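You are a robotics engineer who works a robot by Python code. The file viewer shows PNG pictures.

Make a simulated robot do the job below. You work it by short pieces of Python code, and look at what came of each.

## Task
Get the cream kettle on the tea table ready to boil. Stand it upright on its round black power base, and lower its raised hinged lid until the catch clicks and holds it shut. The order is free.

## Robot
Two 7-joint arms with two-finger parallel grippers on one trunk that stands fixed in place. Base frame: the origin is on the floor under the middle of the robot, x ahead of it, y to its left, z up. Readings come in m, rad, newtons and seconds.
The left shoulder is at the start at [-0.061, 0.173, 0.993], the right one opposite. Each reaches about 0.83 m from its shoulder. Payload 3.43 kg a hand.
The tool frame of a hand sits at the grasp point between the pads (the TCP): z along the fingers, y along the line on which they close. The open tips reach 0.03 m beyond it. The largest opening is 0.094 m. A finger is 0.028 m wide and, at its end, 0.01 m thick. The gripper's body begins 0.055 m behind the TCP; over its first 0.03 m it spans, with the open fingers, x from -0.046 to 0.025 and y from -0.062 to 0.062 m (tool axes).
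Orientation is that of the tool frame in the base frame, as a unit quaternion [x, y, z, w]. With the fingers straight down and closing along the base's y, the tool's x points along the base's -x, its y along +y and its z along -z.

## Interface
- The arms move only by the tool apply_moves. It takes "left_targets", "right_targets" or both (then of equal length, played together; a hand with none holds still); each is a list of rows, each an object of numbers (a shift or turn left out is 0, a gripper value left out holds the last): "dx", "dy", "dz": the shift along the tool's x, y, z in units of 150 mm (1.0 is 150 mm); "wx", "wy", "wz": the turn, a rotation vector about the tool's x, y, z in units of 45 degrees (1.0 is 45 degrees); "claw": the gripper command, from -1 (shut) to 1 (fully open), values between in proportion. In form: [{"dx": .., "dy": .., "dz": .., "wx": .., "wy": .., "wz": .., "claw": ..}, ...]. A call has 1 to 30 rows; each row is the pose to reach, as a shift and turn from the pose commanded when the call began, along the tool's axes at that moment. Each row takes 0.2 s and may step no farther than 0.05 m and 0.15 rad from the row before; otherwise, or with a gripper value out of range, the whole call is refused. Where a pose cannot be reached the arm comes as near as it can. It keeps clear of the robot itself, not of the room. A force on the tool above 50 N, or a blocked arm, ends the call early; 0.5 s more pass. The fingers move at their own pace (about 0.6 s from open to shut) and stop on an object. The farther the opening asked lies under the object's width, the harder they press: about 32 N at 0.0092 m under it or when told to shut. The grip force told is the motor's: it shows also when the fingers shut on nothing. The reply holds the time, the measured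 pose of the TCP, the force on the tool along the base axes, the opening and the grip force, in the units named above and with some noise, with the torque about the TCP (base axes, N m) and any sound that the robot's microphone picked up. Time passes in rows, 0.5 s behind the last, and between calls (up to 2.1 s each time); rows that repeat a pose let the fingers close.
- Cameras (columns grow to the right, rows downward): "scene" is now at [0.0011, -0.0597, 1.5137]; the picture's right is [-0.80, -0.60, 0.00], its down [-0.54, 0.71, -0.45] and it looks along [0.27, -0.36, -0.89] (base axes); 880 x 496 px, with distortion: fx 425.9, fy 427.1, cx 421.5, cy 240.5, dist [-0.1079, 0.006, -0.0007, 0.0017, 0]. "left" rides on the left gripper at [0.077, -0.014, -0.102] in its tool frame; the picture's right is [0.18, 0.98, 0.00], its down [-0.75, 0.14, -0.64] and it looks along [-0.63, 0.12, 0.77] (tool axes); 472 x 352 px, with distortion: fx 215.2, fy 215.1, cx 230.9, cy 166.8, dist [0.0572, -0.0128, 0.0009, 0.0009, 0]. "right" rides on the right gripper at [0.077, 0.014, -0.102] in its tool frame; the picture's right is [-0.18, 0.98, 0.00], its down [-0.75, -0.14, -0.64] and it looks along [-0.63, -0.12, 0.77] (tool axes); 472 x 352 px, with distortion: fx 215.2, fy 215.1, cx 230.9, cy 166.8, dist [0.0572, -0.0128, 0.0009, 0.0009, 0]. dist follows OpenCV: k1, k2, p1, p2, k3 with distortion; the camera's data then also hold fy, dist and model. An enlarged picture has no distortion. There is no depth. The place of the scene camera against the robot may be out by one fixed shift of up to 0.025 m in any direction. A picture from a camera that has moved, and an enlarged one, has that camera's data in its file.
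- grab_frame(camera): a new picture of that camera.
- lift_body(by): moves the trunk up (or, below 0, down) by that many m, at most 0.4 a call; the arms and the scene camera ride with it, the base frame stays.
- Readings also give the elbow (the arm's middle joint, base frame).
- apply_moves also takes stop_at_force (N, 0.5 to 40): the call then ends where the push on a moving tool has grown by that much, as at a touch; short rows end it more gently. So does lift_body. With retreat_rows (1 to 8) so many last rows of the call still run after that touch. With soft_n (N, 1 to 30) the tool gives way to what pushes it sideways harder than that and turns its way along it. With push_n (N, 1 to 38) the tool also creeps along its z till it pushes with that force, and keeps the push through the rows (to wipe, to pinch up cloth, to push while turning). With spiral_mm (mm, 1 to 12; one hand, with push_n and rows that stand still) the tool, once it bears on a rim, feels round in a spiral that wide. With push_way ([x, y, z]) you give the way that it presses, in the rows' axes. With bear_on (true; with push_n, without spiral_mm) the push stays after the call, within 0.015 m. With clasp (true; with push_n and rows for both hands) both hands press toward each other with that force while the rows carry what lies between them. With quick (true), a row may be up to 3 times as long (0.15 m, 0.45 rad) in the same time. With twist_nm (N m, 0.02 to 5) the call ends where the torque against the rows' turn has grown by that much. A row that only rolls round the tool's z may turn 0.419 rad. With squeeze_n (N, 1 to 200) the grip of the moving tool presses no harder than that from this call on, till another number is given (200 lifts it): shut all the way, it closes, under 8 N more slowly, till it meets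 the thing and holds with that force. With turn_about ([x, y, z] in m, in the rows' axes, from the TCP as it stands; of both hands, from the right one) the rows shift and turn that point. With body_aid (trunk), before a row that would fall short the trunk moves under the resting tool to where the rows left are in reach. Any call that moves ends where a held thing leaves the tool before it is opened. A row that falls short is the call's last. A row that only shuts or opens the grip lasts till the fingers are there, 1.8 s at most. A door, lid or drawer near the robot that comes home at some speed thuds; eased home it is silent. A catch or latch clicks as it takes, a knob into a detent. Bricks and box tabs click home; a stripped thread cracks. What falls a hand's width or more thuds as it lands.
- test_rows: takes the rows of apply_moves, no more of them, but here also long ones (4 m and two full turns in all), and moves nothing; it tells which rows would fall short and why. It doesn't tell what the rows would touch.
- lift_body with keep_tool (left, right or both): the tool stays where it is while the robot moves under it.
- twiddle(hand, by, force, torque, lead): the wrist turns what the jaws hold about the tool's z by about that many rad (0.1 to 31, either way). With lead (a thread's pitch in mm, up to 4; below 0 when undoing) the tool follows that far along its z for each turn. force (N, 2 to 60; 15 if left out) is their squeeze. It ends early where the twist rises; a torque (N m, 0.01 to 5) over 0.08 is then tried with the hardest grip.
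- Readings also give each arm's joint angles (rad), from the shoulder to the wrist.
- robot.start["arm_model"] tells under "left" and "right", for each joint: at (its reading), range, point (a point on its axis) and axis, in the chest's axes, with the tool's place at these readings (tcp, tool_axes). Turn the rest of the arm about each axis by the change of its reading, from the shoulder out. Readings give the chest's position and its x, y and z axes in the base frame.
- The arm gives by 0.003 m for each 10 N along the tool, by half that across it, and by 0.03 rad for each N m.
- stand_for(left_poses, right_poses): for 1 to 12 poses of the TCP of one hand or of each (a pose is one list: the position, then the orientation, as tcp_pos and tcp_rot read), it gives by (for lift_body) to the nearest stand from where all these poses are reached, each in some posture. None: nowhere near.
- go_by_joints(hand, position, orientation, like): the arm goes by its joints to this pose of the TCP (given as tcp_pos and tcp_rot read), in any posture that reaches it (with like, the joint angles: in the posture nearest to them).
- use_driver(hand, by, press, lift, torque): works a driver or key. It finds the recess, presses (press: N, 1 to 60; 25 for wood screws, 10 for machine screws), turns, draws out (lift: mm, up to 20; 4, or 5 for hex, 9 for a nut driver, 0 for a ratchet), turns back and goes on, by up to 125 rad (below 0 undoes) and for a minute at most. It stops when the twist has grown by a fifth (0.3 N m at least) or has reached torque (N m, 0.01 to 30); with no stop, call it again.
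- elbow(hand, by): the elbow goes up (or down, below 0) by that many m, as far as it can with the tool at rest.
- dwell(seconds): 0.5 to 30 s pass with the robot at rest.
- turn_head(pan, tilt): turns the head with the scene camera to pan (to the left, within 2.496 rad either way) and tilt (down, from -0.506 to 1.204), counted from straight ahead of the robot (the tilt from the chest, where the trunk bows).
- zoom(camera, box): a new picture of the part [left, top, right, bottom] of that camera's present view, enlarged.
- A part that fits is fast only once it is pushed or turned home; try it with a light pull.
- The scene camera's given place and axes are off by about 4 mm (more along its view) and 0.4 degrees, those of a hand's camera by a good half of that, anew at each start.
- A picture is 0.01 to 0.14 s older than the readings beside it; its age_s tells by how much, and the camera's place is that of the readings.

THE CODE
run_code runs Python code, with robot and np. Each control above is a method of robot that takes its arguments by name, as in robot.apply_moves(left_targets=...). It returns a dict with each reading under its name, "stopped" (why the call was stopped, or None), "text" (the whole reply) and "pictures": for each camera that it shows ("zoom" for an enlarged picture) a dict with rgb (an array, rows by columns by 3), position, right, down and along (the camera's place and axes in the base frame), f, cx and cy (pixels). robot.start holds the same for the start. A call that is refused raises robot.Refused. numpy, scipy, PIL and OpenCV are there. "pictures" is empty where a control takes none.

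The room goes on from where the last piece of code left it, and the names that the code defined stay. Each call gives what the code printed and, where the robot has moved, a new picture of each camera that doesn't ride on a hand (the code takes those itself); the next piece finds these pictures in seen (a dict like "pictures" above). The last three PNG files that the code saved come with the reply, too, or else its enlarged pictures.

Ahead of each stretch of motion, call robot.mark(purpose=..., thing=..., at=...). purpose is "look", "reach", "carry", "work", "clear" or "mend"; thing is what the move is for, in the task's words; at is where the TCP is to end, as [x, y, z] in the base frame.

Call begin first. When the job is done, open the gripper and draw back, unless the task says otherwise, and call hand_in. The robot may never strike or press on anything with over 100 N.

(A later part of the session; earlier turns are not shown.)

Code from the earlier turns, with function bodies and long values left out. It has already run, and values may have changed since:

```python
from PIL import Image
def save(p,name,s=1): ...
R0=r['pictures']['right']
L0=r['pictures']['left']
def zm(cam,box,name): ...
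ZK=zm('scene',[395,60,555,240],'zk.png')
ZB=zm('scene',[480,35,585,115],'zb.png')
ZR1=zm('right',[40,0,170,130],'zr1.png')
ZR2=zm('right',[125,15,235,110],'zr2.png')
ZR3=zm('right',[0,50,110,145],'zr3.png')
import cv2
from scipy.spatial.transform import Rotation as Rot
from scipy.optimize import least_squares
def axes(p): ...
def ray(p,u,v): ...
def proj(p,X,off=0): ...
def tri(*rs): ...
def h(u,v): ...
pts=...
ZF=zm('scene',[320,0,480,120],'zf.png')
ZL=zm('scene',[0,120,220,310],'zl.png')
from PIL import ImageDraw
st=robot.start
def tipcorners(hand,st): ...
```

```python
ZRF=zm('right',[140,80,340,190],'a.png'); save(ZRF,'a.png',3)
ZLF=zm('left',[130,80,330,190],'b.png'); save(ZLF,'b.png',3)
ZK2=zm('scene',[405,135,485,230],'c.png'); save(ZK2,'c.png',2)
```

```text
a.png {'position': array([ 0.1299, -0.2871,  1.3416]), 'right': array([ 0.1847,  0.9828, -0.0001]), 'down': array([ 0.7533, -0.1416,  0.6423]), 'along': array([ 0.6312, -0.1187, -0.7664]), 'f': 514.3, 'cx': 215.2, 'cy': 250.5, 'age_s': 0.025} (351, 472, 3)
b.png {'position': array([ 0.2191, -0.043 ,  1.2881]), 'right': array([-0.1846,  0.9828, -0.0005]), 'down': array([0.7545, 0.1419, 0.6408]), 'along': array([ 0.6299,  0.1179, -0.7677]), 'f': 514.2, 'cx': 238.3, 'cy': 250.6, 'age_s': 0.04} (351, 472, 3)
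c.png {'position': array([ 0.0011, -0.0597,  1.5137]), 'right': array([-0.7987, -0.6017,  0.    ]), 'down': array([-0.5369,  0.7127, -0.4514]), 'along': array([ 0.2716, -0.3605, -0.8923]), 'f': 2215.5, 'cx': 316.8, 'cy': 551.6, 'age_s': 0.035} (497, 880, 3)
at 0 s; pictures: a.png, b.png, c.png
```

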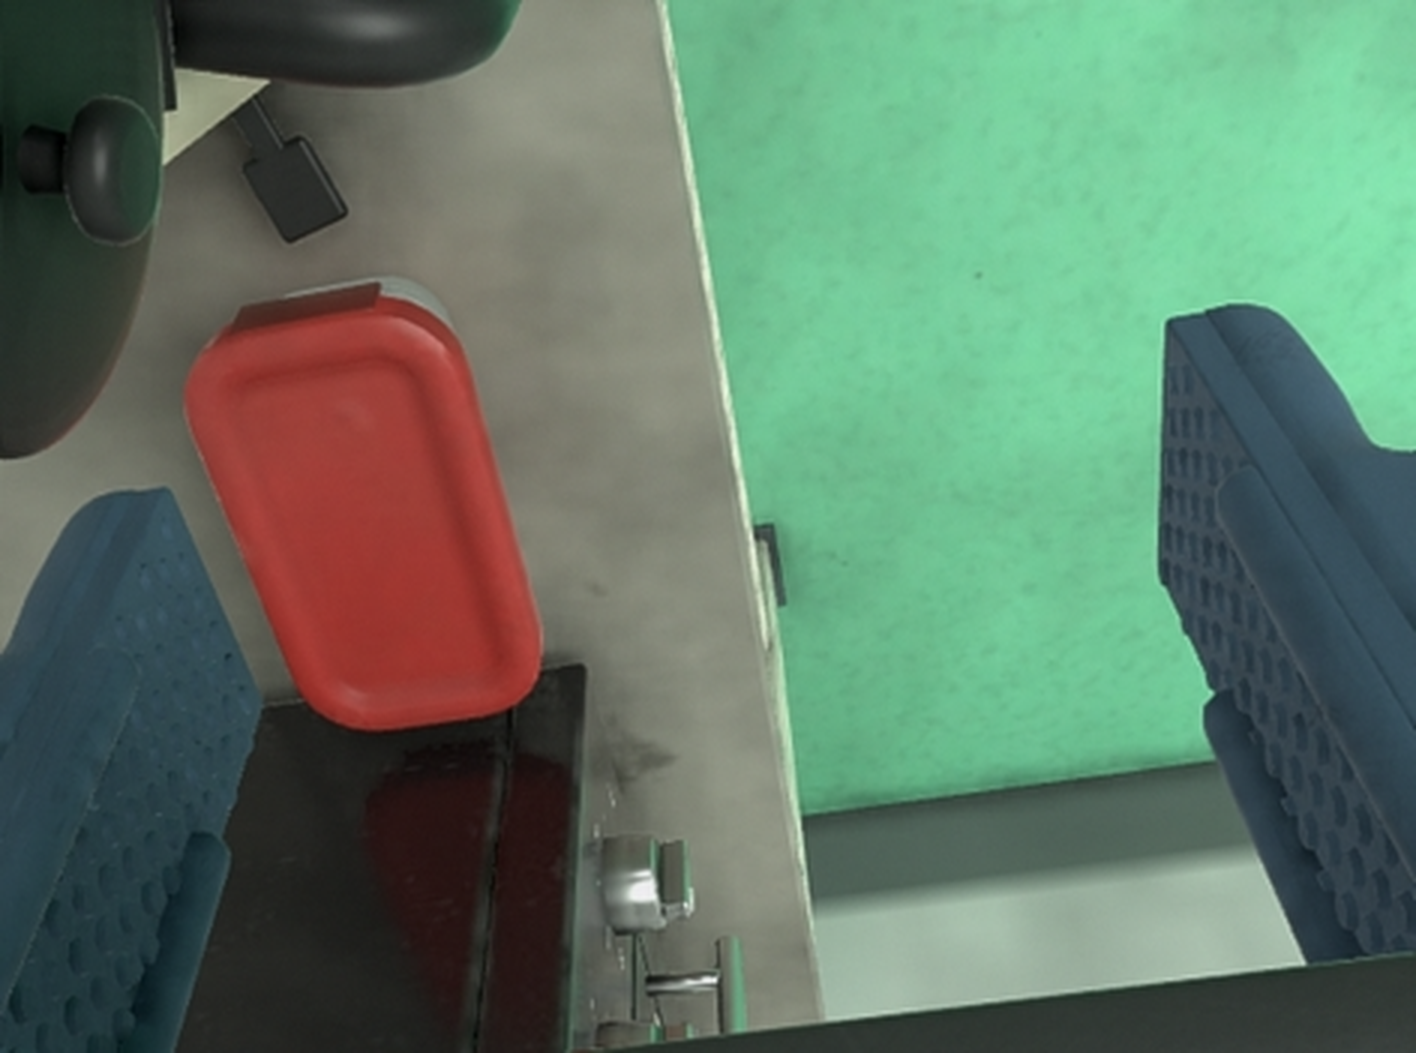

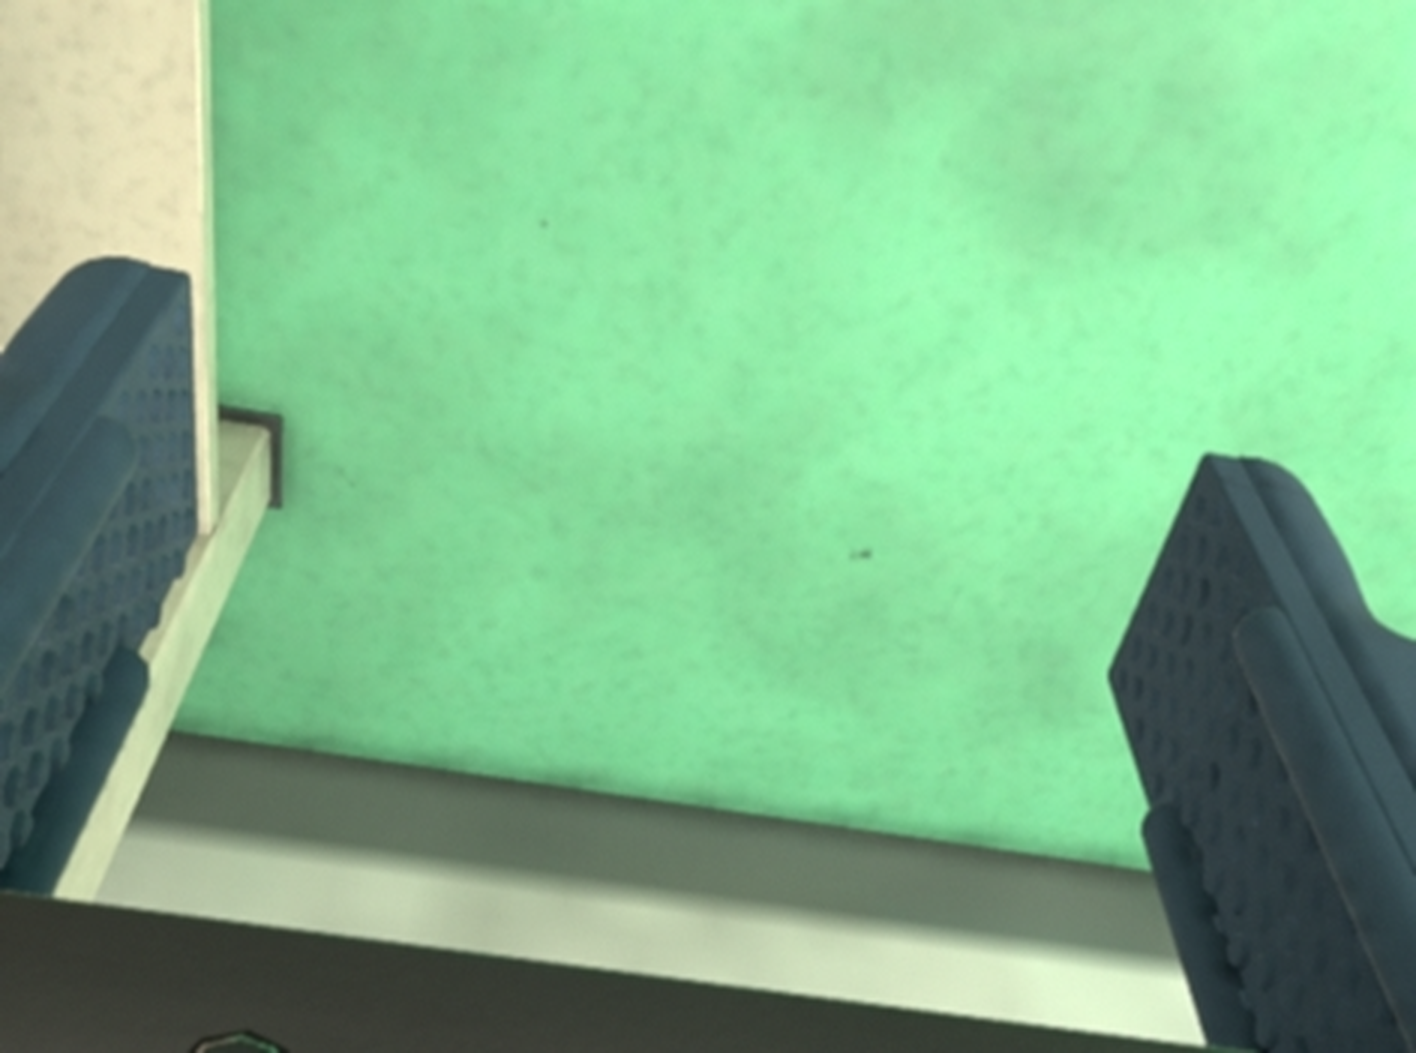

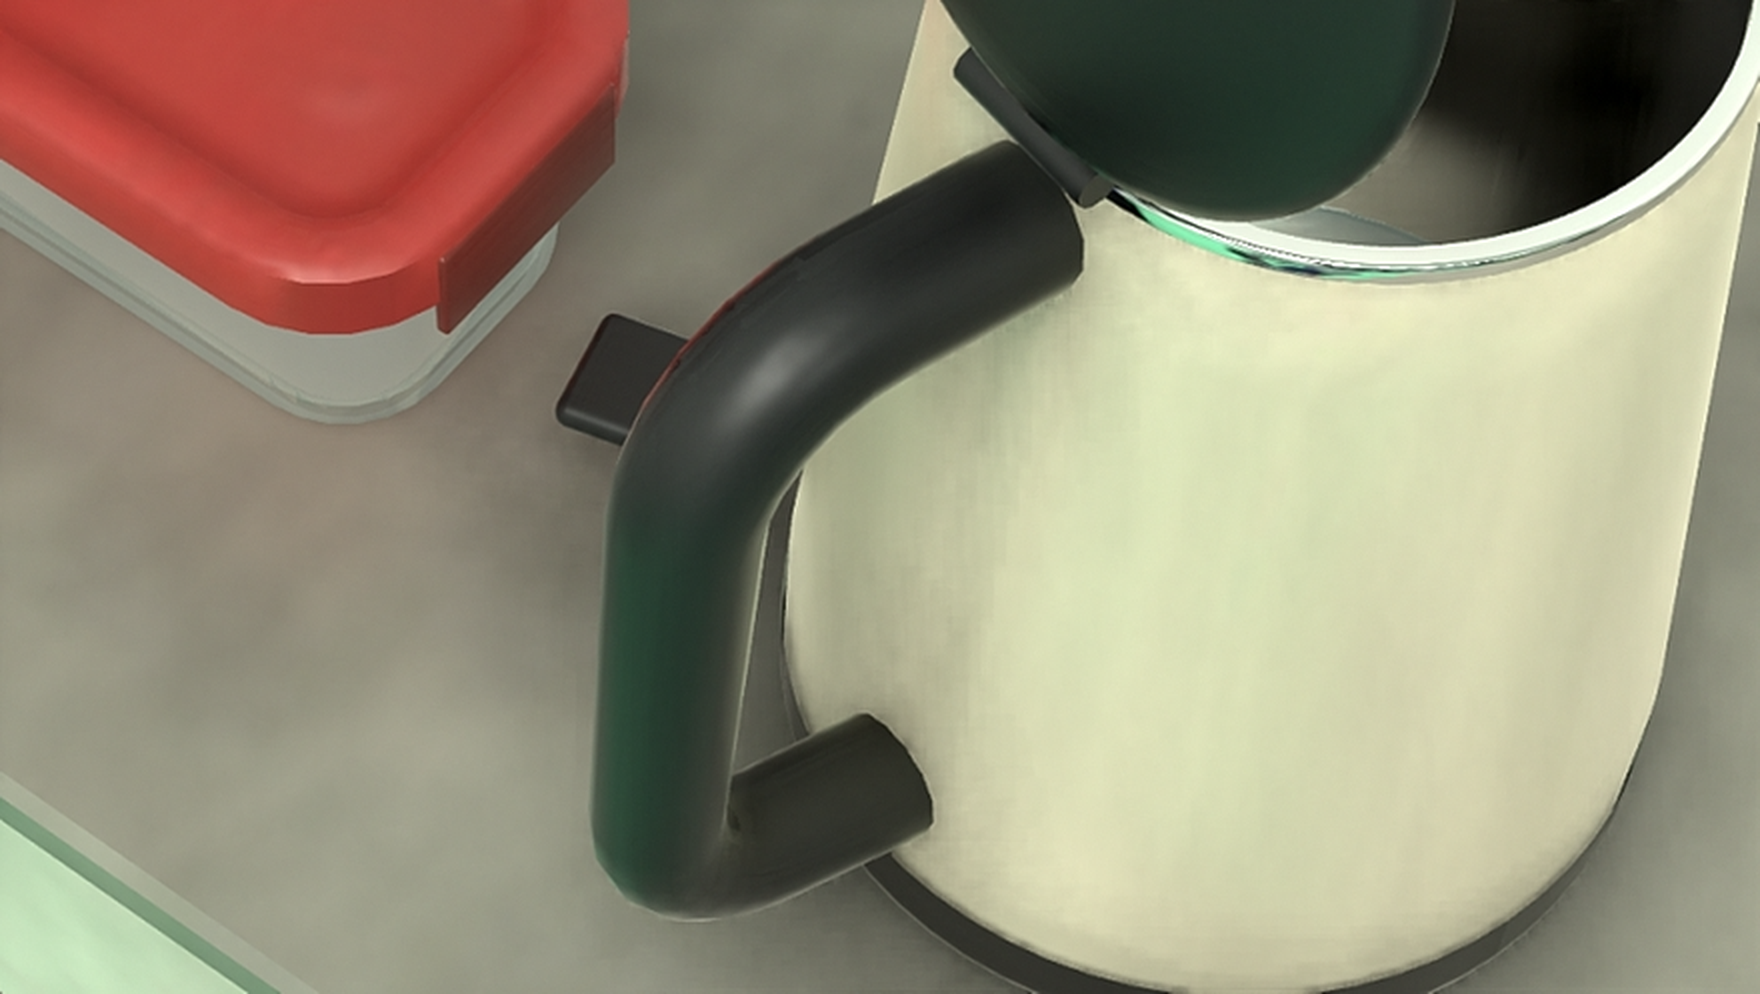

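```python
def t3(u,v): return (u-1)/3,(v-1)/3
def camof(p):
    return 'S' if abs(p['position'][2]-1.5137)<1e-3 else 'R' if abs(p['position'][2]-1.3416)<1e-3 else 'L'
def corr(p,dt,dr):
    q=dict(p); Rm=Rot.from_rotvec(dr).as_matrix()
    q['position']=np.array(p['position'])+dt
    for k in('right','down','along'): q[k]=Rm@np.array(p[k])
    return q
fobs=[(ZF,'right',-1,1,h(1252,420)),(ZF,'right',-1,-1,h(1079,331)),(ZF,'right',1,1,h(759,877)),
(ZL,'left',1,1,h(980,878)),(ZL,'left',-1,1,h(1401,518)),
(ZRF,'right',1,1,t3(1168,320)),(ZRF,'right',1,-1,t3(1160,580)),(ZRF,'right',-1,1,t3(166,488)),(ZRF,'right',-1,-1,t3(262,703)),
(ZLF,'left',-1,1,t3(189,273)),(ZLF,'left',-1,-1,t3(198,535)),(ZLF,'left',1,1,t3(1206,455)),(ZLF,'left',1,-1,t3(1109,673))]
mp={'swA':[(ZK2,h(559,405)),(ZR2,h(535,554))],
'swB':[(ZK2,h(610,315)),(ZR2,h(476,586))],
'hingeA':[(ZK2,h(968,63)),(ZR2,h(346,448))],
'hingeB':[(ZK2,h(1095,190)),(ZR2,h(333,294))],
'tabA':[(ZK2,h(444,334)),(ZRF,t3(379,284))],
'tabB':[(ZK2,h(613,160)),(ZRF,t3(243,308))],
'ovencorner':[(ZK,(24,221)),(ZRF,t3(584,665)),(L0,h(119,212))],
'lidA':[(ZK,(386,38)),(ZR1,h(603,657))],
'knob':[(ZK,(386,153)),(ZR2,h(312,515))],
}
names=list(mp)
X0=np.array([tri(*[ray(p,*uv) for p,uv in mp[n]])[0] for n in names])
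def unpack(x): return {'S':(x[0:3],x[3:6]),'R':(x[6:9],x[9:12]),'L':(x[12:15],x[15:18])}
def res(x):
    C=unpack(x); L,W,G=x[18:21]; r=[x[0:3]/.015,x[3:6]/.005,x[6:9]/.002,x[9:12]/.003,x[12:15]/.002,x[15:18]/.003,[(L-.028)/.004,(W-.014)/.001,G/.001]]
    for p,hand,sy,sx,uv in fobs:
        P=np.array(st[hand+'_tcp_pos']);R=Rot.from_quat(st[hand+'_tcp_rot']).as_matrix()
        X=P+R@np.array([sx*W,sy*(.047+G),L]); r.append((proj(corr(p,*C[camof(p)]),X)[0]-uv)/p['f']/.0018)
    for i,n in enumerate(names):
        for p,uv in mp[n]: r.append((proj(corr(p,*C[camof(p)]),x[21+3*i:24+3*i])[0]-uv)/p['f']/(.005 if n in('knob','lidA') or p is L0 else .002))
    return np.concatenate(r)
sol=least_squares(res,np.r_[np.zeros(18),.028,.014,0,X0.ravel()],x_scale=.001)
CC=unpack(sol.x); print(CC,sol.x[18:21],sol.cost); print(res(sol.x).round(1))
sd=np.sqrt(np.diag(np.linalg.inv(sol.jac.T@sol.jac))); print(sd[:21])
for i,n in enumerate(names): print(n,sol.x[21+3*i:24+3*i],sd[21+3*i:24+3*i])
```

```text
{'S': (array([-0.0069,  0.0066, -0.0214]), array([0.0003, 0.0033, 0.0099])), 'R': (array([-0.0067, -0.0013,  0.0003]), array([-0.004 ,  0.0029,  0.0025])), 'L': (array([-0.0005,  0.0023,  0.0009]), array([-0.0004, -0.0008,  0.0015]))} [0.0313 0.0138 0.0009] 19.72957202393142
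[-0.5  0.4 -1.4  0.1  0.7  2.  -3.3 -0.7  0.2 -1.3  1.   0.8 -0.3  1.1
  0.4 -0.1 -0.3  0.5  0.8 -0.2  0.9 -0.   0.1 -0.2 -0.2  0.6 -0.8  0.5
  0.  -0.4  0.8  0.2  0.6  0.1 -2.3 -0.1  0.3 -0.3  1.2  0.3  0.4 -0.1
 -0.   0.3 -1.3 -0.3  0.9  0.5  0.2  0.2  0.3 -0.  -0.  -0.  -0.  -0.7
 -0.1 -0.2 -0.2 -0.7 -0.1 -0.2 -0.2  0.1  0.   0.   0.1 -0.1 -0.  -0.
 -0.  -0.   0.4 -0.1  0.1 -0.3  0.2  0.   0.   0.   0.  -0.3 -0.1 -0.1
 -0.1]
[0.0012 0.0015 0.0018 0.0029 0.0029 0.0023 0.0006 0.0005 0.0014 0.0026
 0.0024 0.0022 0.0006 0.0005 0.0014 0.0026 0.0027 0.0022 0.0015 0.0001
 0.0003]
swA [ 0.2949 -0.4256  0.8251] [0.0034 0.0034 0.0089]
swB [ 0.3018 -0.4483  0.823 ] [0.0037 0.004  0.0095]
hingeA [ 0.2097 -0.4119  0.9959] [0.0016 0.0023 0.0052]
hingeB [ 0.1815 -0.4027  0.9982] [0.0012 0.002  0.0047]
tabA [ 0.3178 -0.42    0.834 ] [0.0038 0.0033 0.0088]
tabB [ 0.3157 -0.4672  0.8388] [0.0042 0.0045 0.0099]
ovencorner [ 0.5088 -0.3899  0.8068] [0.0042 0.0027 0.0059]
lidA [ 0.2295 -0.4352  1.0991] [0.0051 0.0072 0.0108]
knob [ 0.1976 -0.3914  1.0794] [0.0029 0.004  0.0084]
at 0 s; pictures: none, as the robot has not moved
```

```python
circ={
'basetop':[(ZB,[(197,222),(204,178),(232,132),(290,91),(350,73),(410,69),(480,80),(560,111),(620,157),(655,206),(666,255),(655,305),(610,358),(540,392),(460,402),(380,391),(300,358),(240,311),(208,265)]),
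           (ZR3,[h(*q) for q in [(0,176),(50,137),(120,121),(200,128),(300,163),(400,221),(480,292),(550,380),(588,460),(594,520),(575,578),(520,619),(440,633),(350,620),(250,580),(150,515),(70,440),(0,343)]])],
'basebot':[(ZB,[(191,268),(203,315),(240,364),(290,400),(450,440),(520,432),(580,405),(625,366)]),
           (ZR3,[h(*q) for q in [(180,103),(250,110),(330,137),(420,188),(500,257),(570,345),(612,425),(625,490)]])],
'basein':[(ZB,[(228,200),(250,157),(300,122),(360,104),(410,101),(480,113),(550,143),(600,186),(628,232),(633,270)]),
           (ZR3,[h(*q) for q in [(62,195),(42,235),(37,280),(55,345),(100,415),(170,488),(250,543),(340,584),(430,598),(500,588)]])],
'kbot':[(ZK,[(355,440),(380,461),(410,475),(445,480),(480,476),(510,462),(535,439)]),
        (ZR2,[h(*q) for q in [(508,0),(530,50),(545,105),(553,155)]]),(ZR1,[h(*q) for q in [(836,0),(880,53),(912,115)]])],
'ktop':[(ZK2,[h(*q) for q in [(1160,208),(1230,241),(1300,259),(1400,267),(1500,256),(1600,224),(1680,178),(1740,115)]]),
        (ZR1,[h(*q) for q in [(335,105),(370,74),(420,56),(470,52),(530,63),(580,85),(620,110),(400,440),(450,480),(500,510),(555,527)]])],
}
def circres(p,uvs,c,r):
    out=[]
    for uv in uvs:
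        o,d=ray(p,*uv); t=(c[2]-o[2])/d[2]; X=o+t*d; out.append(np.hypot(*(X-c)[:2])-r)
    return np.array(out)
cn=list(circ); n0=len(sol.x)
def res2(x):
    C=unpack(x); r=[res(x[:n0])]
    for i,n in enumerate(cn):
        q=x[n0+4*i:n0+4*i+4]
        for p,uvs in circ[n]: r.append(circres(corr(p,*C[camof(p)]),uvs,q[:3],q[3])/.001)
    Q=x[n0:].reshape(-1,4)
    r+= [(Q[0,:2]-Q[1,:2])/.0005,(Q[0,:2]-Q[2,:2])/.0005,(Q[3,:2]-Q[4,:2])/.0005,[(Q[1,2]-Q[3,2])/.001]]
    return np.concatenate(r)
x0=np.r_[sol.x,[.22,-.72,.82,.08],[.22,-.72,.8,.08],[.22,-.72,.81,.07],[.18,-.46,.8,.07],[.18,-.46,1,.055]]
sol2=least_squares(res2,x0,x_scale=.001); CC=unpack(sol2.x); print(CC,sol2.cost)
sd=np.sqrt(np.diag(np.linalg.inv(sol2.jac.T@sol2.jac)))
for i,n in enumerate(names): print(n,sol2.x[21+3*i:24+3*i],sd[21+3*i:24+3*i])
for i,n in enumerate(cn): print(n,sol2.x[n0+4*i:n0+4*i+4],sd[n0+4*i:n0+4*i+4])
print(res2(sol2.x).round(1))
def C_(p): return corr(p,*CC[camof(p)])
```

```text
{'S': (array([-0.0061,  0.0079, -0.0214]), array([-0.0022,  0.0049,  0.0085])), 'R': (array([-0.0066, -0.0009,  0.0003]), array([-0.0068,  0.0038,  0.0017])), 'L': (array([-0.0006,  0.0023,  0.0009]), array([-0.0006, -0.0006,  0.0014]))} 40.05124577301511
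swA [ 0.2946 -0.4269  0.8245] [0.0029 0.0028 0.0073]
swB [ 0.3015 -0.4497  0.8225] [0.0031 0.0032 0.0078]
hingeA [ 0.2095 -0.4126  0.9958] [0.0015 0.002  0.0046]
hingeB [ 0.1813 -0.4034  0.9981] [0.0011 0.0018 0.0043]
tabA [ 0.3176 -0.4213  0.8334] [0.0032 0.0027 0.0073]
tabB [ 0.3154 -0.4686  0.8383] [0.0035 0.0036 0.008 ]
ovencorner [ 0.5097 -0.3917  0.8048] [0.0038 0.0025 0.0054]
lidA [ 0.2293 -0.4356  1.0993] [0.005  0.0071 0.0106]
knob [ 0.1974 -0.3917  1.0795] [0.0028 0.004  0.0083]
basetop [ 0.2647 -0.8261  0.8154  0.0915] [0.0015 0.0033 0.0029 0.0005]
basebot [ 0.2646 -0.8262  0.7969  0.0922] [0.0015 0.0033 0.0028 0.0009]
basein [ 0.2648 -0.8261  0.8092  0.0804] [0.0016 0.0034 0.0031 0.0006]
kbot [ 0.1775 -0.47    0.7973  0.0781] [0.001  0.0013 0.0027 0.001 ]
ktop [ 0.1776 -0.47    0.9927  0.0598] [0.0008 0.0013 0.0021 0.0004]
[-0.4  0.5 -1.4 -0.4  1.   1.7 -3.3 -0.4  0.2 -2.3  1.3  0.6 -0.3  1.2
  0.4 -0.2 -0.2  0.5  0.8 -0.2  0.9  0.1  0.3 -0.   0.1  1.  -0.8  0.2
  0.  -0.3  0.7  0.2  0.7  0.2 -2.  -0.1  0.2 -0.2  1.1  0.3  0.5 -0.1
 -0.   0.3 -1.3 -0.3  0.9  0.5  0.2  0.2  0.2 -0.1 -0.  -0.  -0.1 -0.7
 -0.1 -0.2 -0.2 -0.7 -0.1 -0.2 -0.2  0.   0.   0.   0.  -0.1 -0.1 -0.
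 -0.1 -0.2  0.5 -0.1  0.1 -0.4  0.1  0.   0.   0.   0.  -0.3 -0.1 -0.1
 -0.1  0.1 -0.2 -0.   0.7  0.9  0.8 -0.3 -0.6 -0.7  0.1  0.2  0.2  0.2
  0.7  0.6 -0.  -0.8 -0.7 -0.   0.2  0.2  0.5  0.6  0.  -0.2 -1.3 -1.1
  0.2  0.4  0.9  0.4  0.3  0.2 -0.6 -1.3 -1.2  0.7 -0.6  0.7  1.2  1.1
  0.8  0.9 -0.4 -0.6 -0.   0.7  0.6 -0.  -1.6 -2.6 -0.9  0.8 -0.6  0.5
  0.3  0.5  0.5 -0.4 -0.2 -0.3  0.7  0.6 -0.2 -0.5 -0.1  0.  -0.7 -0.2
 -0.2  0.6 -0.3 -0.1 -0.6 -0.5 -0.  -0.3  0.1 -0.3  0.2  0.9  0.5 -0.1
 -0.2  0.4  0.1 -0.1 -0.3  0.2  0.2 -0.1 -0.3 -0.2  0.3  0.5 -0.4 -0.3
 -0.4 -0.2  0.1  0.1  0.3  0.1 -0.2  0.4  0.   0.2  0.1 -0.3 -0.1 -0.3
 -0.  -0.4]
at 0 s; pictures: none, as the robot has not moved
```

```python
K0=np.array([.1775,-.470,.797]); B0=np.array([.2647,-.8261,.797])
def onplane(p,uv,az,c=K0,off=0):
    u=np.array([np.cos(az),np.sin(az),0]); n=np.array([-u[1],u[0],0]); o,d=ray(C_(p),*uv); t=((c-o)@n+off)/(d@n); X=o+t*d; return np.array([(X-c)@u,X[2]]),t
for azd in(72,74,76):
    az=np.radians(azd); print(azd)
    print(' scene',[onplane(ZK2,h(*q),az)[0] for q in [(1043,207),(950,250),(860,300),(780,365),(715,445),(685,520),(672,650),(660,800),(668,860),(730,858),(810,815),(897,768)]])
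    print(' right',[onplane(ZR2,h(*q),az)[0] for q in [(350,341),(450,352),(560,362),(630,355),(665,325),(698,262),(690,235),(620,220),(530,208)]])
az=np.radians(74)
print('dia',(756-602)/2/ZK2['f']*((ray(C_(ZK2),*h(678,590))[1]*onplane(ZK2,h(678,590),az)[1])@ZK2['along']), (413-293)/2/ZR2['f']*((ray(C_(ZR2),*h(450,352))[1]*onplane(ZR2,h(450,352),az)[1])@ZR2['along']))
for k,(a,b) in pts.items():
    X,e=tri(ray(C_(a[0]),*a[1:]),ray(C_(b[0]),*b[1:])); u=np.array([np.cos(az),np.sin(az),0]); n=np.array([-u[1],u[0],0]); print(k,X,e,(X-K0)@u,(X-K0)@n)
print('lid top mid',onplane(ZK,(441,88),az)[0],onplane(ZR1,h(556,450),az)[0],'knob root',onplane(ZK,(413,143),az)[0],onplane(ZR1,h(668,441),az)[0],'knobtop',onplane(ZK,(386,153),az)[0],onplane(ZR2,h(315,515),az)[0])
for z in(.80,.82,.84,.86,.88): print(z,circres(C_(ZR1),[h(*q) for q in[(496,80),(490,130),(495,185),(512,238)]],np.r_[K0[:2],z],0))
ZO=zm('scene',[150,0,470,150],'a.png'); save(ZO,'a.png',2)
ZLid=zm('scene',[430,65,540,165],'b.png'); save(ZLid,'b.png',2)
```

```text
72
 scene [array([0.0568, 0.9708]), array([0.074 , 0.9732]), array([0.0902, 0.9734]), array([0.1041, 0.9685]), array([0.1153, 0.9576]), array([0.1204, 0.9424]), array([0.1222, 0.9083]), array([0.1239, 0.8643]), array([0.122 , 0.8427]), array([0.1088, 0.8304]), array([0.0918, 0.8287]), array([0.073 , 0.8268])]
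 right [array([0.0595, 0.9677]), array([0.0802, 0.9656]), array([0.1032, 0.9617]), array([0.117 , 0.9492]), array([0.1222, 0.9207]), array([0.1248, 0.8548]), array([0.1201, 0.8249]), array([0.0996, 0.8191]), array([0.0744, 0.8207])]
74
 scene [array([0.0588, 0.9744]), array([0.0764, 0.9778]), array([0.0929, 0.9789]), array([0.1071, 0.9749]), array([0.1185, 0.9649]), array([0.1236, 0.9503]), array([0.1254, 0.9168]), array([0.1272, 0.8735]), array([0.1252, 0.852 ]), array([0.1119, 0.839 ]), array([0.0946, 0.8359]), array([0.0754, 0.8326])]
 right [array([0.0614, 0.9751]), array([0.0823, 0.9756]), array([0.1051, 0.9747]), array([0.1186, 0.9642]), array([0.1236, 0.9376]), array([0.1261, 0.8747]), array([0.1216, 0.8453]), array([0.1016, 0.8363]), array([0.0765, 0.8336])]
76
 scene [array([0.061 , 0.9782]), array([0.0791, 0.9827]), array([0.096 , 0.9849]), array([0.1104, 0.9818]), array([0.122 , 0.9726]), array([0.1272, 0.9585]), array([0.129 , 0.9257]), array([0.1308, 0.8832]), array([0.1288, 0.8619]), array([0.1153, 0.848 ]), array([0.0977, 0.8436]), array([0.078 , 0.8388])]
 right [array([0.0636, 0.9831]), array([0.0846, 0.9862]), array([0.1071, 0.9881]), array([0.1204, 0.9798]), array([0.1253, 0.9549]), array([0.1277, 0.895 ]), array([0.1233, 0.8662]), array([0.1037, 0.8542]), array([0.0788, 0.8472])]
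dia 0.023144580288302744 0.025092208121337937
knobtop [ 0.1968 -0.3919  1.0797] [0.0007, 0.0007] 0.08043027029276137 0.0029541932562951677
spout [ 0.1497 -0.5339  1.0088] [0.0004, 0.0004] -0.06905989034205806 0.009118880362676352
lidcornerA [ 0.2294 -0.4356  1.0992] [0.0001, 0.0001] 0.04735289801022094 -0.04041313602184415
lidcornerB [ 0.1519 -0.4137  1.0993] [0.0003, 0.0003] 0.04708054962998661 0.040153003721205394
switchtipA [ 0.2958 -0.4275  0.8208] [0.0002, 0.0002] 0.07344939598126876 -0.10201519777215508
switchtipA2 [ 0.3342 -0.4775  0.7321] [0.0012, 0.0012] 0.035951527748538055 -0.15267046456044786
switchB [ 0.2797 -0.4435  0.8445] [0.0132, 0.0132] 0.05366806889119887 -0.09097073333107188
hingeA [ 0.2092 -0.4118  0.9962] [0.0005, 0.0005] 0.06473874107941098 -0.014461938529649616
handle top root [ 0.1933 -0.4104  0.9777] [0.0008, 0.0008] 0.06162420598828581 0.0012852954324256711
handle bot root [ 0.1984 -0.3972  0.8315] [0.0005, 0.0005] 0.07577477022256317 -5.376618808466694e-05
lid top mid [0.0465 1.0984] [0.0394 1.0829] knob root [0.06   1.0711] [0.0596 1.0715] knobtop [0.0773 1.0751] [0.0794 1.0733]
0.8 [0.0887 0.0912 0.0936 0.0948]
0.82 [0.0812 0.0826 0.084  0.0846]
0.84 [0.0741 0.0743 0.0746 0.0745]
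0.86 [0.0676 0.0663 0.0654 0.0645]
0.88 [0.0619 0.059  0.0566 0.0546]
a.png {'position': array([ 0.0011, -0.0597,  1.5137]), 'right': array([-0.7987, -0.6017,  0.    ]), 'down': array([-0.5369,  0.7127, -0.4514]), 'along': array([ 0.2716, -0.3605, -0.8923]), 'f': 1071.9, 'cx': 753.9, 'cy': 694.8, 'age_s': 0.035} (497, 880, 3)
b.png {'position': array([ 0.0011, -0.0597,  1.5137]), 'right': array([-0.7987, -0.6017,  0.    ]), 'down': array([-0.5369,  0.7127, -0.4514]), 'along': array([ 0.2716, -0.3605, -0.8923]), 'f': 2035.6, 'cx': 129.3, 'cy': 858.3, 'age_s': 0.035} (497, 880, 3)
at 0 s; pictures: a.png, b.png
```

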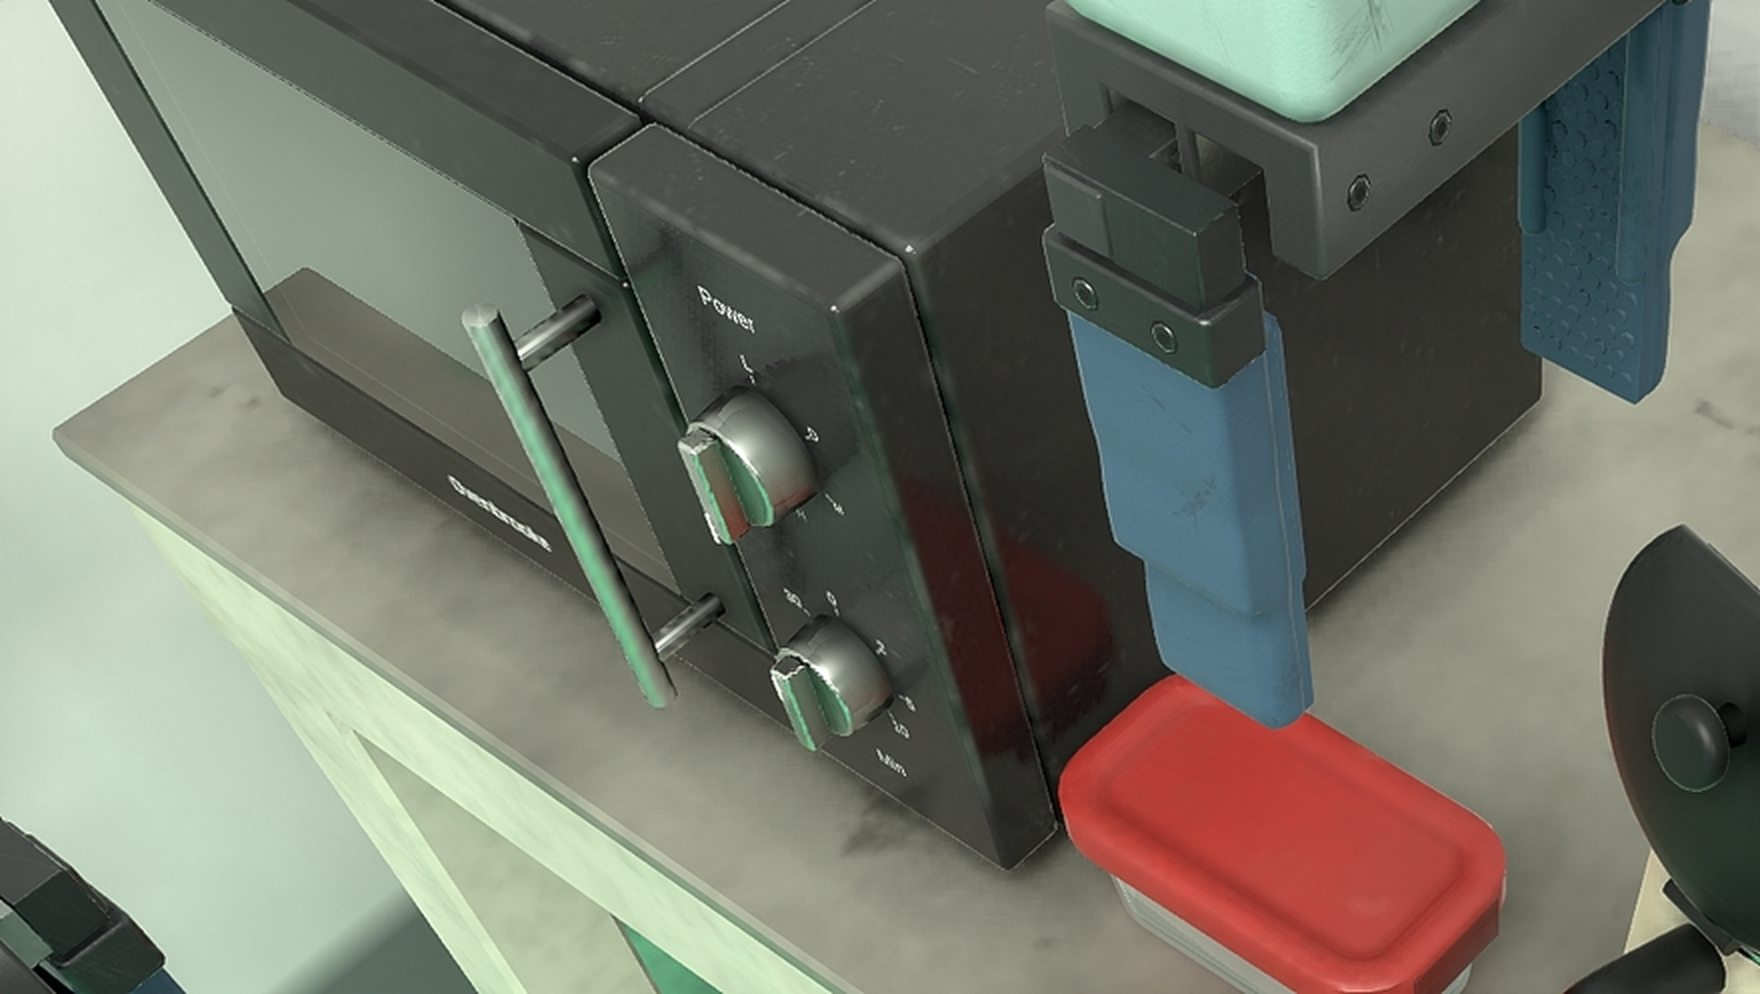

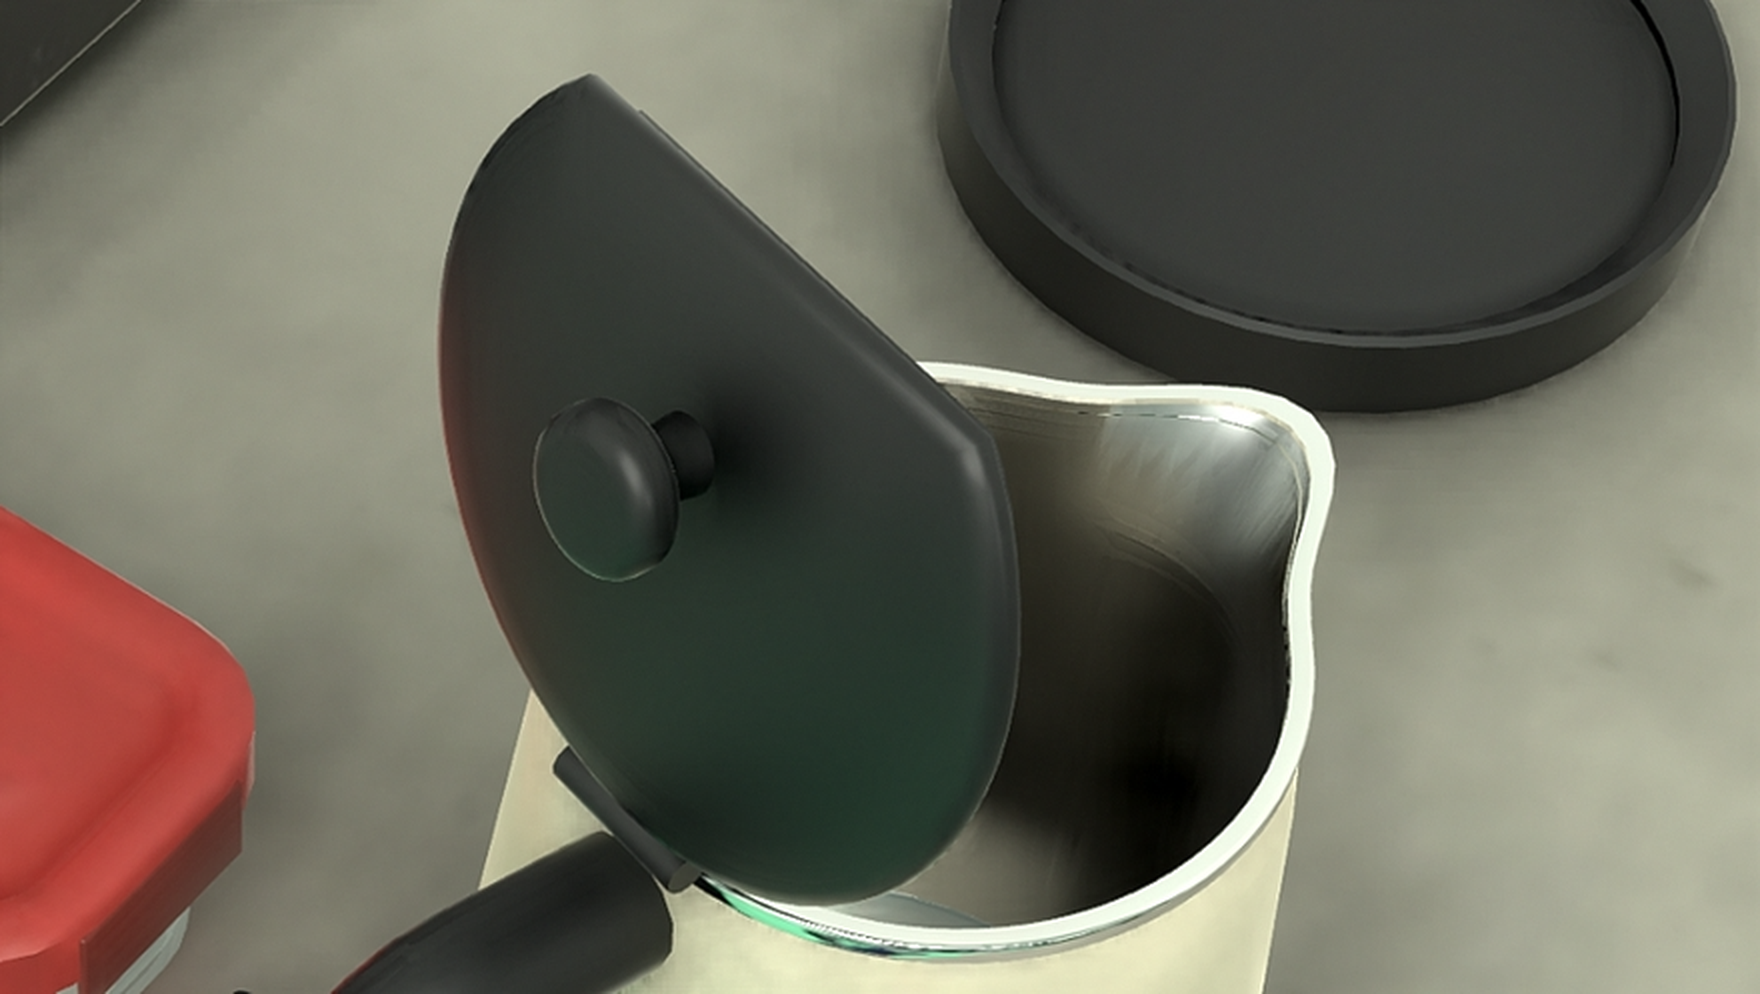

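```python
from scipy.spatial.transform import Slerp
from scipy.interpolate import CubicSpline, PchipInterpolator
AZ=np.radians(74); EZ=np.array([0,0,1.])
def U(az): return np.array([np.cos(az),np.sin(az),0])
def Rtool(th,az=AZ):
    th=np.radians(th);u=U(az); z=-np.cos(th)*u-np.sin(th)*EZ; x=-np.sin(th)*u+np.cos(th)*EZ
    return Rot.from_matrix(np.c_[x,np.cross(z,x),z])
def tippose(r,z,th,c=K0,az=AZ,n=0):
    R=Rtool(th,az); p=np.r_[c[:2],z]+r*U(az)+n*U(az+np.pi/2)-R.apply([0,0,.03]); return p,R
def rows(cur,poses,claws=None):
    p0,R0=cur; out=[]
    for i,(p,R) in enumerate(poses):
        d=R0.inv().apply(p-p0)/.15; w=(R0.inv()*R).as_rotvec()/(np.pi/4)
        q=dict(zip(('dx','dy','dz','wx','wy','wz'),map(float,np.r_[d,w])))
        if claws is not None: q['claw']=float(claws[i] if np.ndim(claws) else claws)
        out.append(q)
    return out
def steps(cur,poses):
    P=[cur]+poses; return max(np.linalg.norm(a[0]-b[0]) for a,b in zip(P,P[1:])),max((a[1].inv()*b[1]).magnitude() for a,b in zip(P,P[1:]))
def ease(n,a=.25):
    t=np.arange(1,n+1)/n; v=1/(1-a)
    return np.clip(np.where(t<a,v*t*t/2/a,np.where(t>1-a,1-v*(1-t)**2/2/a,v*(t-a/2))),0,1)
def line(a,b,n):
    s=Slerp([0,1],Rot.concatenate([a[1],b[1]])); return [(a[0]+(b[0]-a[0])*t,s(t)) for t in ease(n)]
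def meas(r): return np.array(r['right_tcp_pos']),Rot.from_quat(r['right_tcp_rot'])
HG=np.array([.063,.996])
def lidpose(phi,gap=0):
    th=np.interp(phi,[0,78],[75,45]); f=np.radians(phi); t=np.array([-np.cos(f),np.sin(f)]); nn=np.array([np.sin(f),np.cos(f)])
    al=np.radians(th-(90-phi))
    q=HG+(.074-.008*np.clip(al/.4,-1,1))*t+(.032+.014*abs(np.sin(al))+gap)*nn
    return tippose(q[0],q[1],th)
cur=meas(st)
pre=lidpose(78,.025)
P1=line(cur,pre,15); print(pre[0],steps(cur,P1))
grasp=tippose(.0765,.932,50)
AZ2=np.radians(100)
chk=[pre]+[lidpose(f) for f in(78,60,40,20,0)]+[tippose(.05,1.05,62),tippose(.11,1.0,50),grasp,tippose(.0765,.985,46),tippose(.0765,.985,46,B0,AZ2),tippose(.0765,.94,46,B0,AZ2),tippose(.19,1.07,46,B0,AZ2)]
print(robot.test_rows(right_targets=rows(cur,chk))['text'])
print(robot.test_rows(right_targets=rows(cur,P1))['text'])
for nm,uv,z in (('oven back corner',h(1542,398),.80),('oven front',h(1010,869),.80)):
    o,d=ray(C_(ZO),*uv); print(nm,o+d*(z-o[2])/d[2])
for uv in((480,0),(800,150)):
    o,d=ray(C_(ZB),*uv); print('table back',o+d*(.797-o[2])/d[2])
```

```text
[ 0.2144 -0.3415  1.0952] (np.float64(0.01347212928328869), 0.13172040163795506)
every row is in reach
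every row is in reach
oven back corner [ 0.511  -0.7569  0.8   ]
oven front [ 0.5132 -0.3965  0.8   ]
table back [ 0.3262 -0.9803  0.797 ]
table back [ 0.1745 -0.9806  0.797 ]
at 0 s; pictures: scene
```

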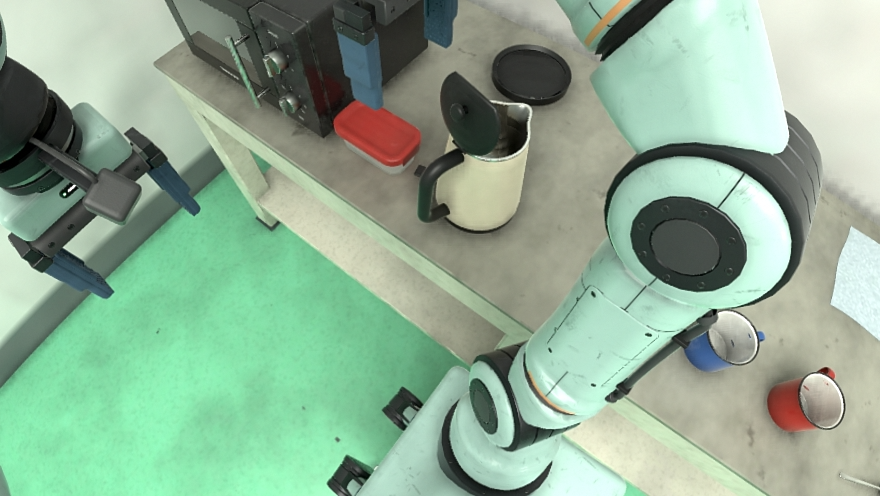

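```python
robot.mark(purpose='reach',thing='hinged lid',at=pre[0].tolist())
r=robot.apply_moves(right_targets=rows(cur,P1,np.clip(1-2*np.arange(1,16)/7,-1,1))); print(r['text']); cur=pre
R1=robot.grab_frame(camera='right')['pictures']['right']; save(R1,'r.png',3); rd1=r
print({k:v for k,v in R1.items() if k!='rgb'})
```

```text
clock: 3.6
left_tcp_pos: [0.2954, -0.0285, 1.1876]
left_tcp_rot: [0.0, 1.0, -0.002, 0.0]
left_ft_force: [-0.3, 0.2, 0.0]
left_wrist_torque: [-0.04, -0.02, 0.01]
left_finger_gap: 0.0938
left_finger_force: 0.1
left_joint angles: [-0.969, 0.412, -0.169, 1.045, -0.291, 1.826, 0.726]
left_elbow: [0.082, 0.1497, 1.2825]
right_tcp_pos: [0.2154, -0.3412, 1.0946]
right_tcp_rot: [-0.557, 0.737, -0.23, -0.305]
right_ft_force: [-0.4, -0.3, -0.6]
right_wrist_torque: [-0.02, -0.02, -0.03]
right_finger_gap: 0.0002
right_finger_force: 25.9
right_joint angles: [0.382, -0.175, 0.557, 1.97, -0.96, 1.663, -0.977]
right_elbow: [-0.0325, -0.2583, 1.3044]
right joints allow a turn about the tool's z of: [5.585, -1.92]
trunk travel left (down, up): [-0.271, 0.065]
chest position: [-0.0914, 0.0001, 0.9977]
chest axes: [[0.9886, 0.0, -0.1505], [0.0, 1.0, 0.0], [0.1505, 0.0, 0.9886]]
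head pan, tilt: [-0.925, 1.103]
{'position': array([ 0.2076, -0.3204,  1.2209]), 'right': array([-0.91  ,  0.394 , -0.1294]), 'down': array([ 0.4054,  0.9109, -0.0772]), 'along': array([ 0.0874, -0.1227, -0.9886]), 'f': 215.2, 'cx': 230.9, 'cy': 166.8, 'fy': 215.1, 'dist': array([ 0.0572, -0.0128,  0.0009,  0.0009,  0.    ]), 'model': 'radial', 'age_s': 0.028}
at 4 s; pictures: scene, r.png
```

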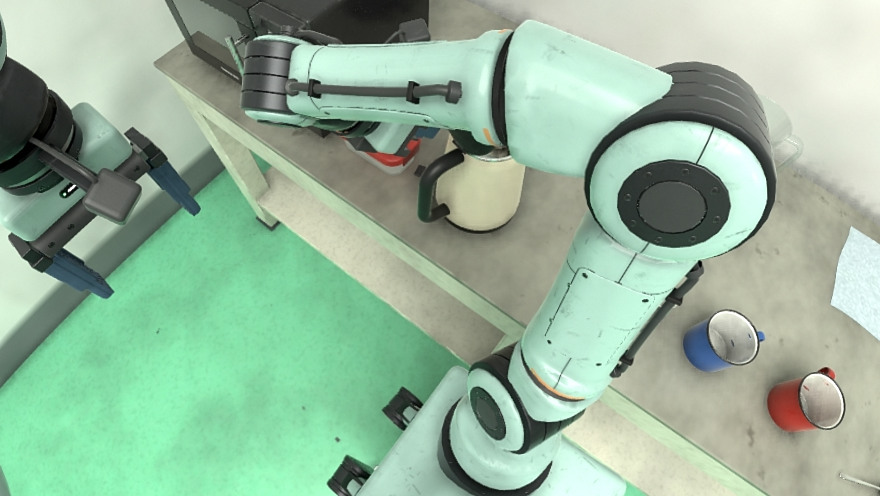

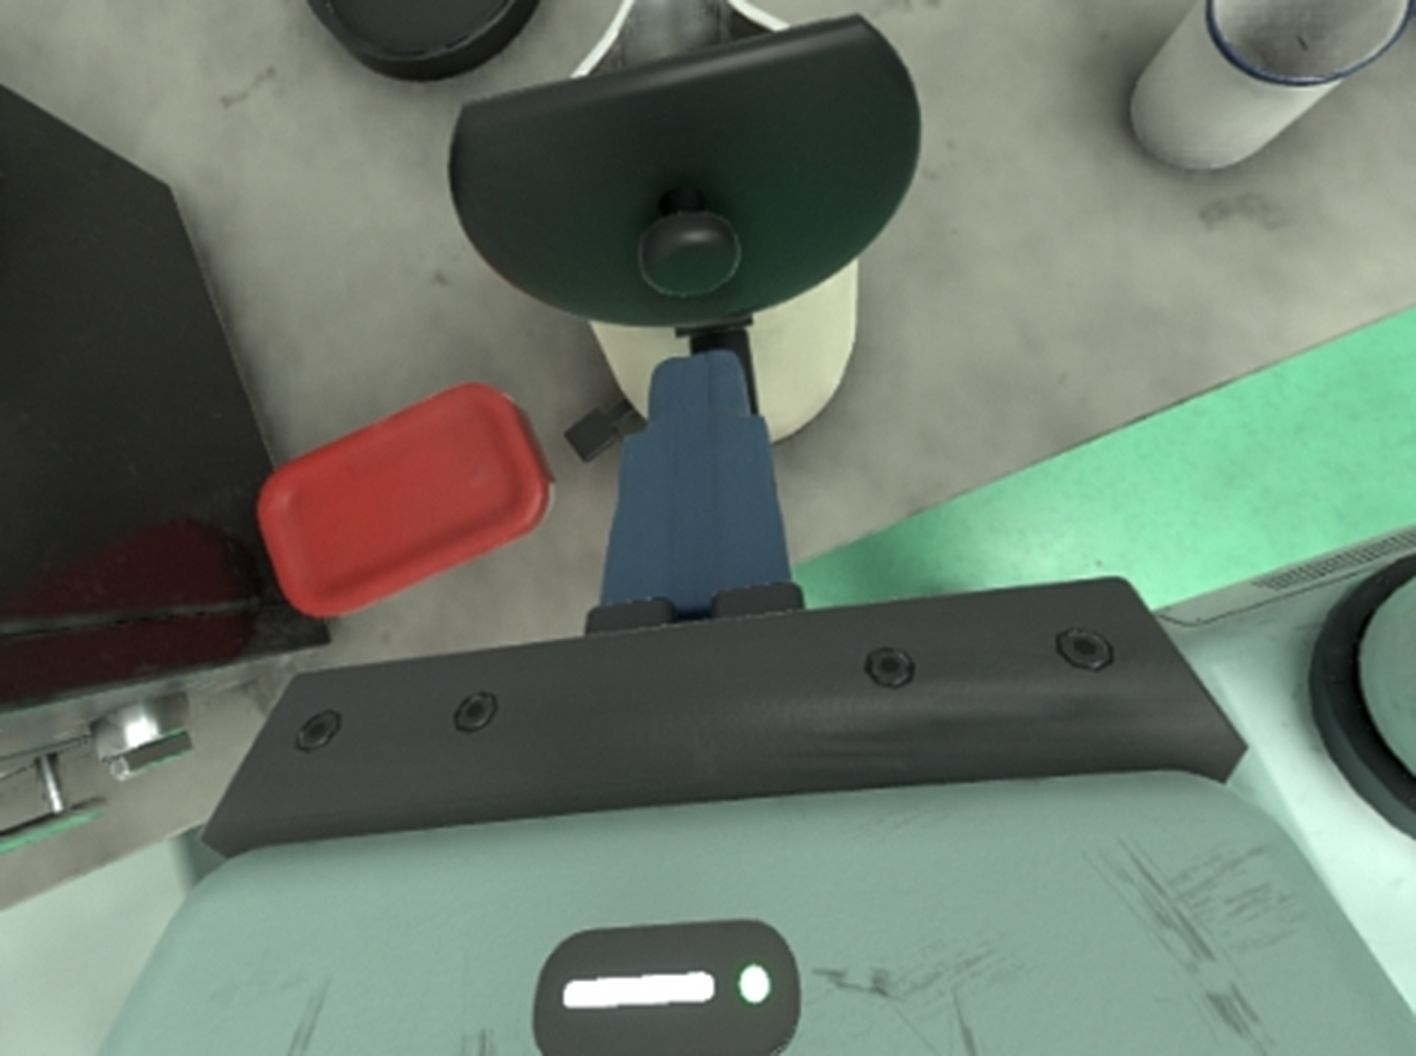

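```python
A0=axes(R0)
def CR(p):
    A=axes(p); return corr(p,A.T@(A0@CC['R'][0]),A.T@(A0@CC['R'][1]))
def CS(p): return corr(p,*CC['S'])
def circle(c,r,n=90): a=np.linspace(0,2*np.pi,n); return np.array(c)+r*np.c_[np.cos(a),np.sin(a),0*a]
def kp(r,z,n=0,c=K0,az=AZ): return np.r_[c[:2],z]+r*U(az)+n*U(az+np.pi/2)
def overlay(p,name,sets,s=3):
    im=Image.fromarray(p['rgb']).resize((p['rgb'].shape[1]*s,p['rgb'].shape[0]*s),Image.LANCZOS);d=ImageDraw.Draw(im)
    for X,col,w in sets:
        for u,v in proj(p,X): u=u*s+(s-1)/2;v=v*s+(s-1)/2;d.ellipse([u-w,v-w,u+w,v+w],fill=col)
    im.save(name)
Z1=robot.zoom(camera='right',box=[90,0,330,180])['pictures']['zoom']
sets=[(circle([*K0[:2],.9927],.0598),'red',1),(circle(K0,.078),'red',1),(circle(B0,.092),'red',1),(circle([*B0[:2],.8154],.0915),'yellow',1),(sol2.x[21:n0].reshape(-1,3),'magenta',3),(np.array([kp(.079,1.075),kp(.06,1.071),kp(.047,1.099,.04),kp(.08,.977,.012),kp(.08,.977,-.012),meas(rd1)[0]+meas(rd1)[1].apply([.014,0,.031])]),'cyan',3)]
overlay(CR(Z1),'a.png',sets)
o,d=ray(CR(R1),*t3(1205,105)); print('jug',o+d*(.797-o[2])/d[2])
```

```text
jug [-0.1377 -0.4777  0.797 ]
at 4 s; pictures: a.png
```

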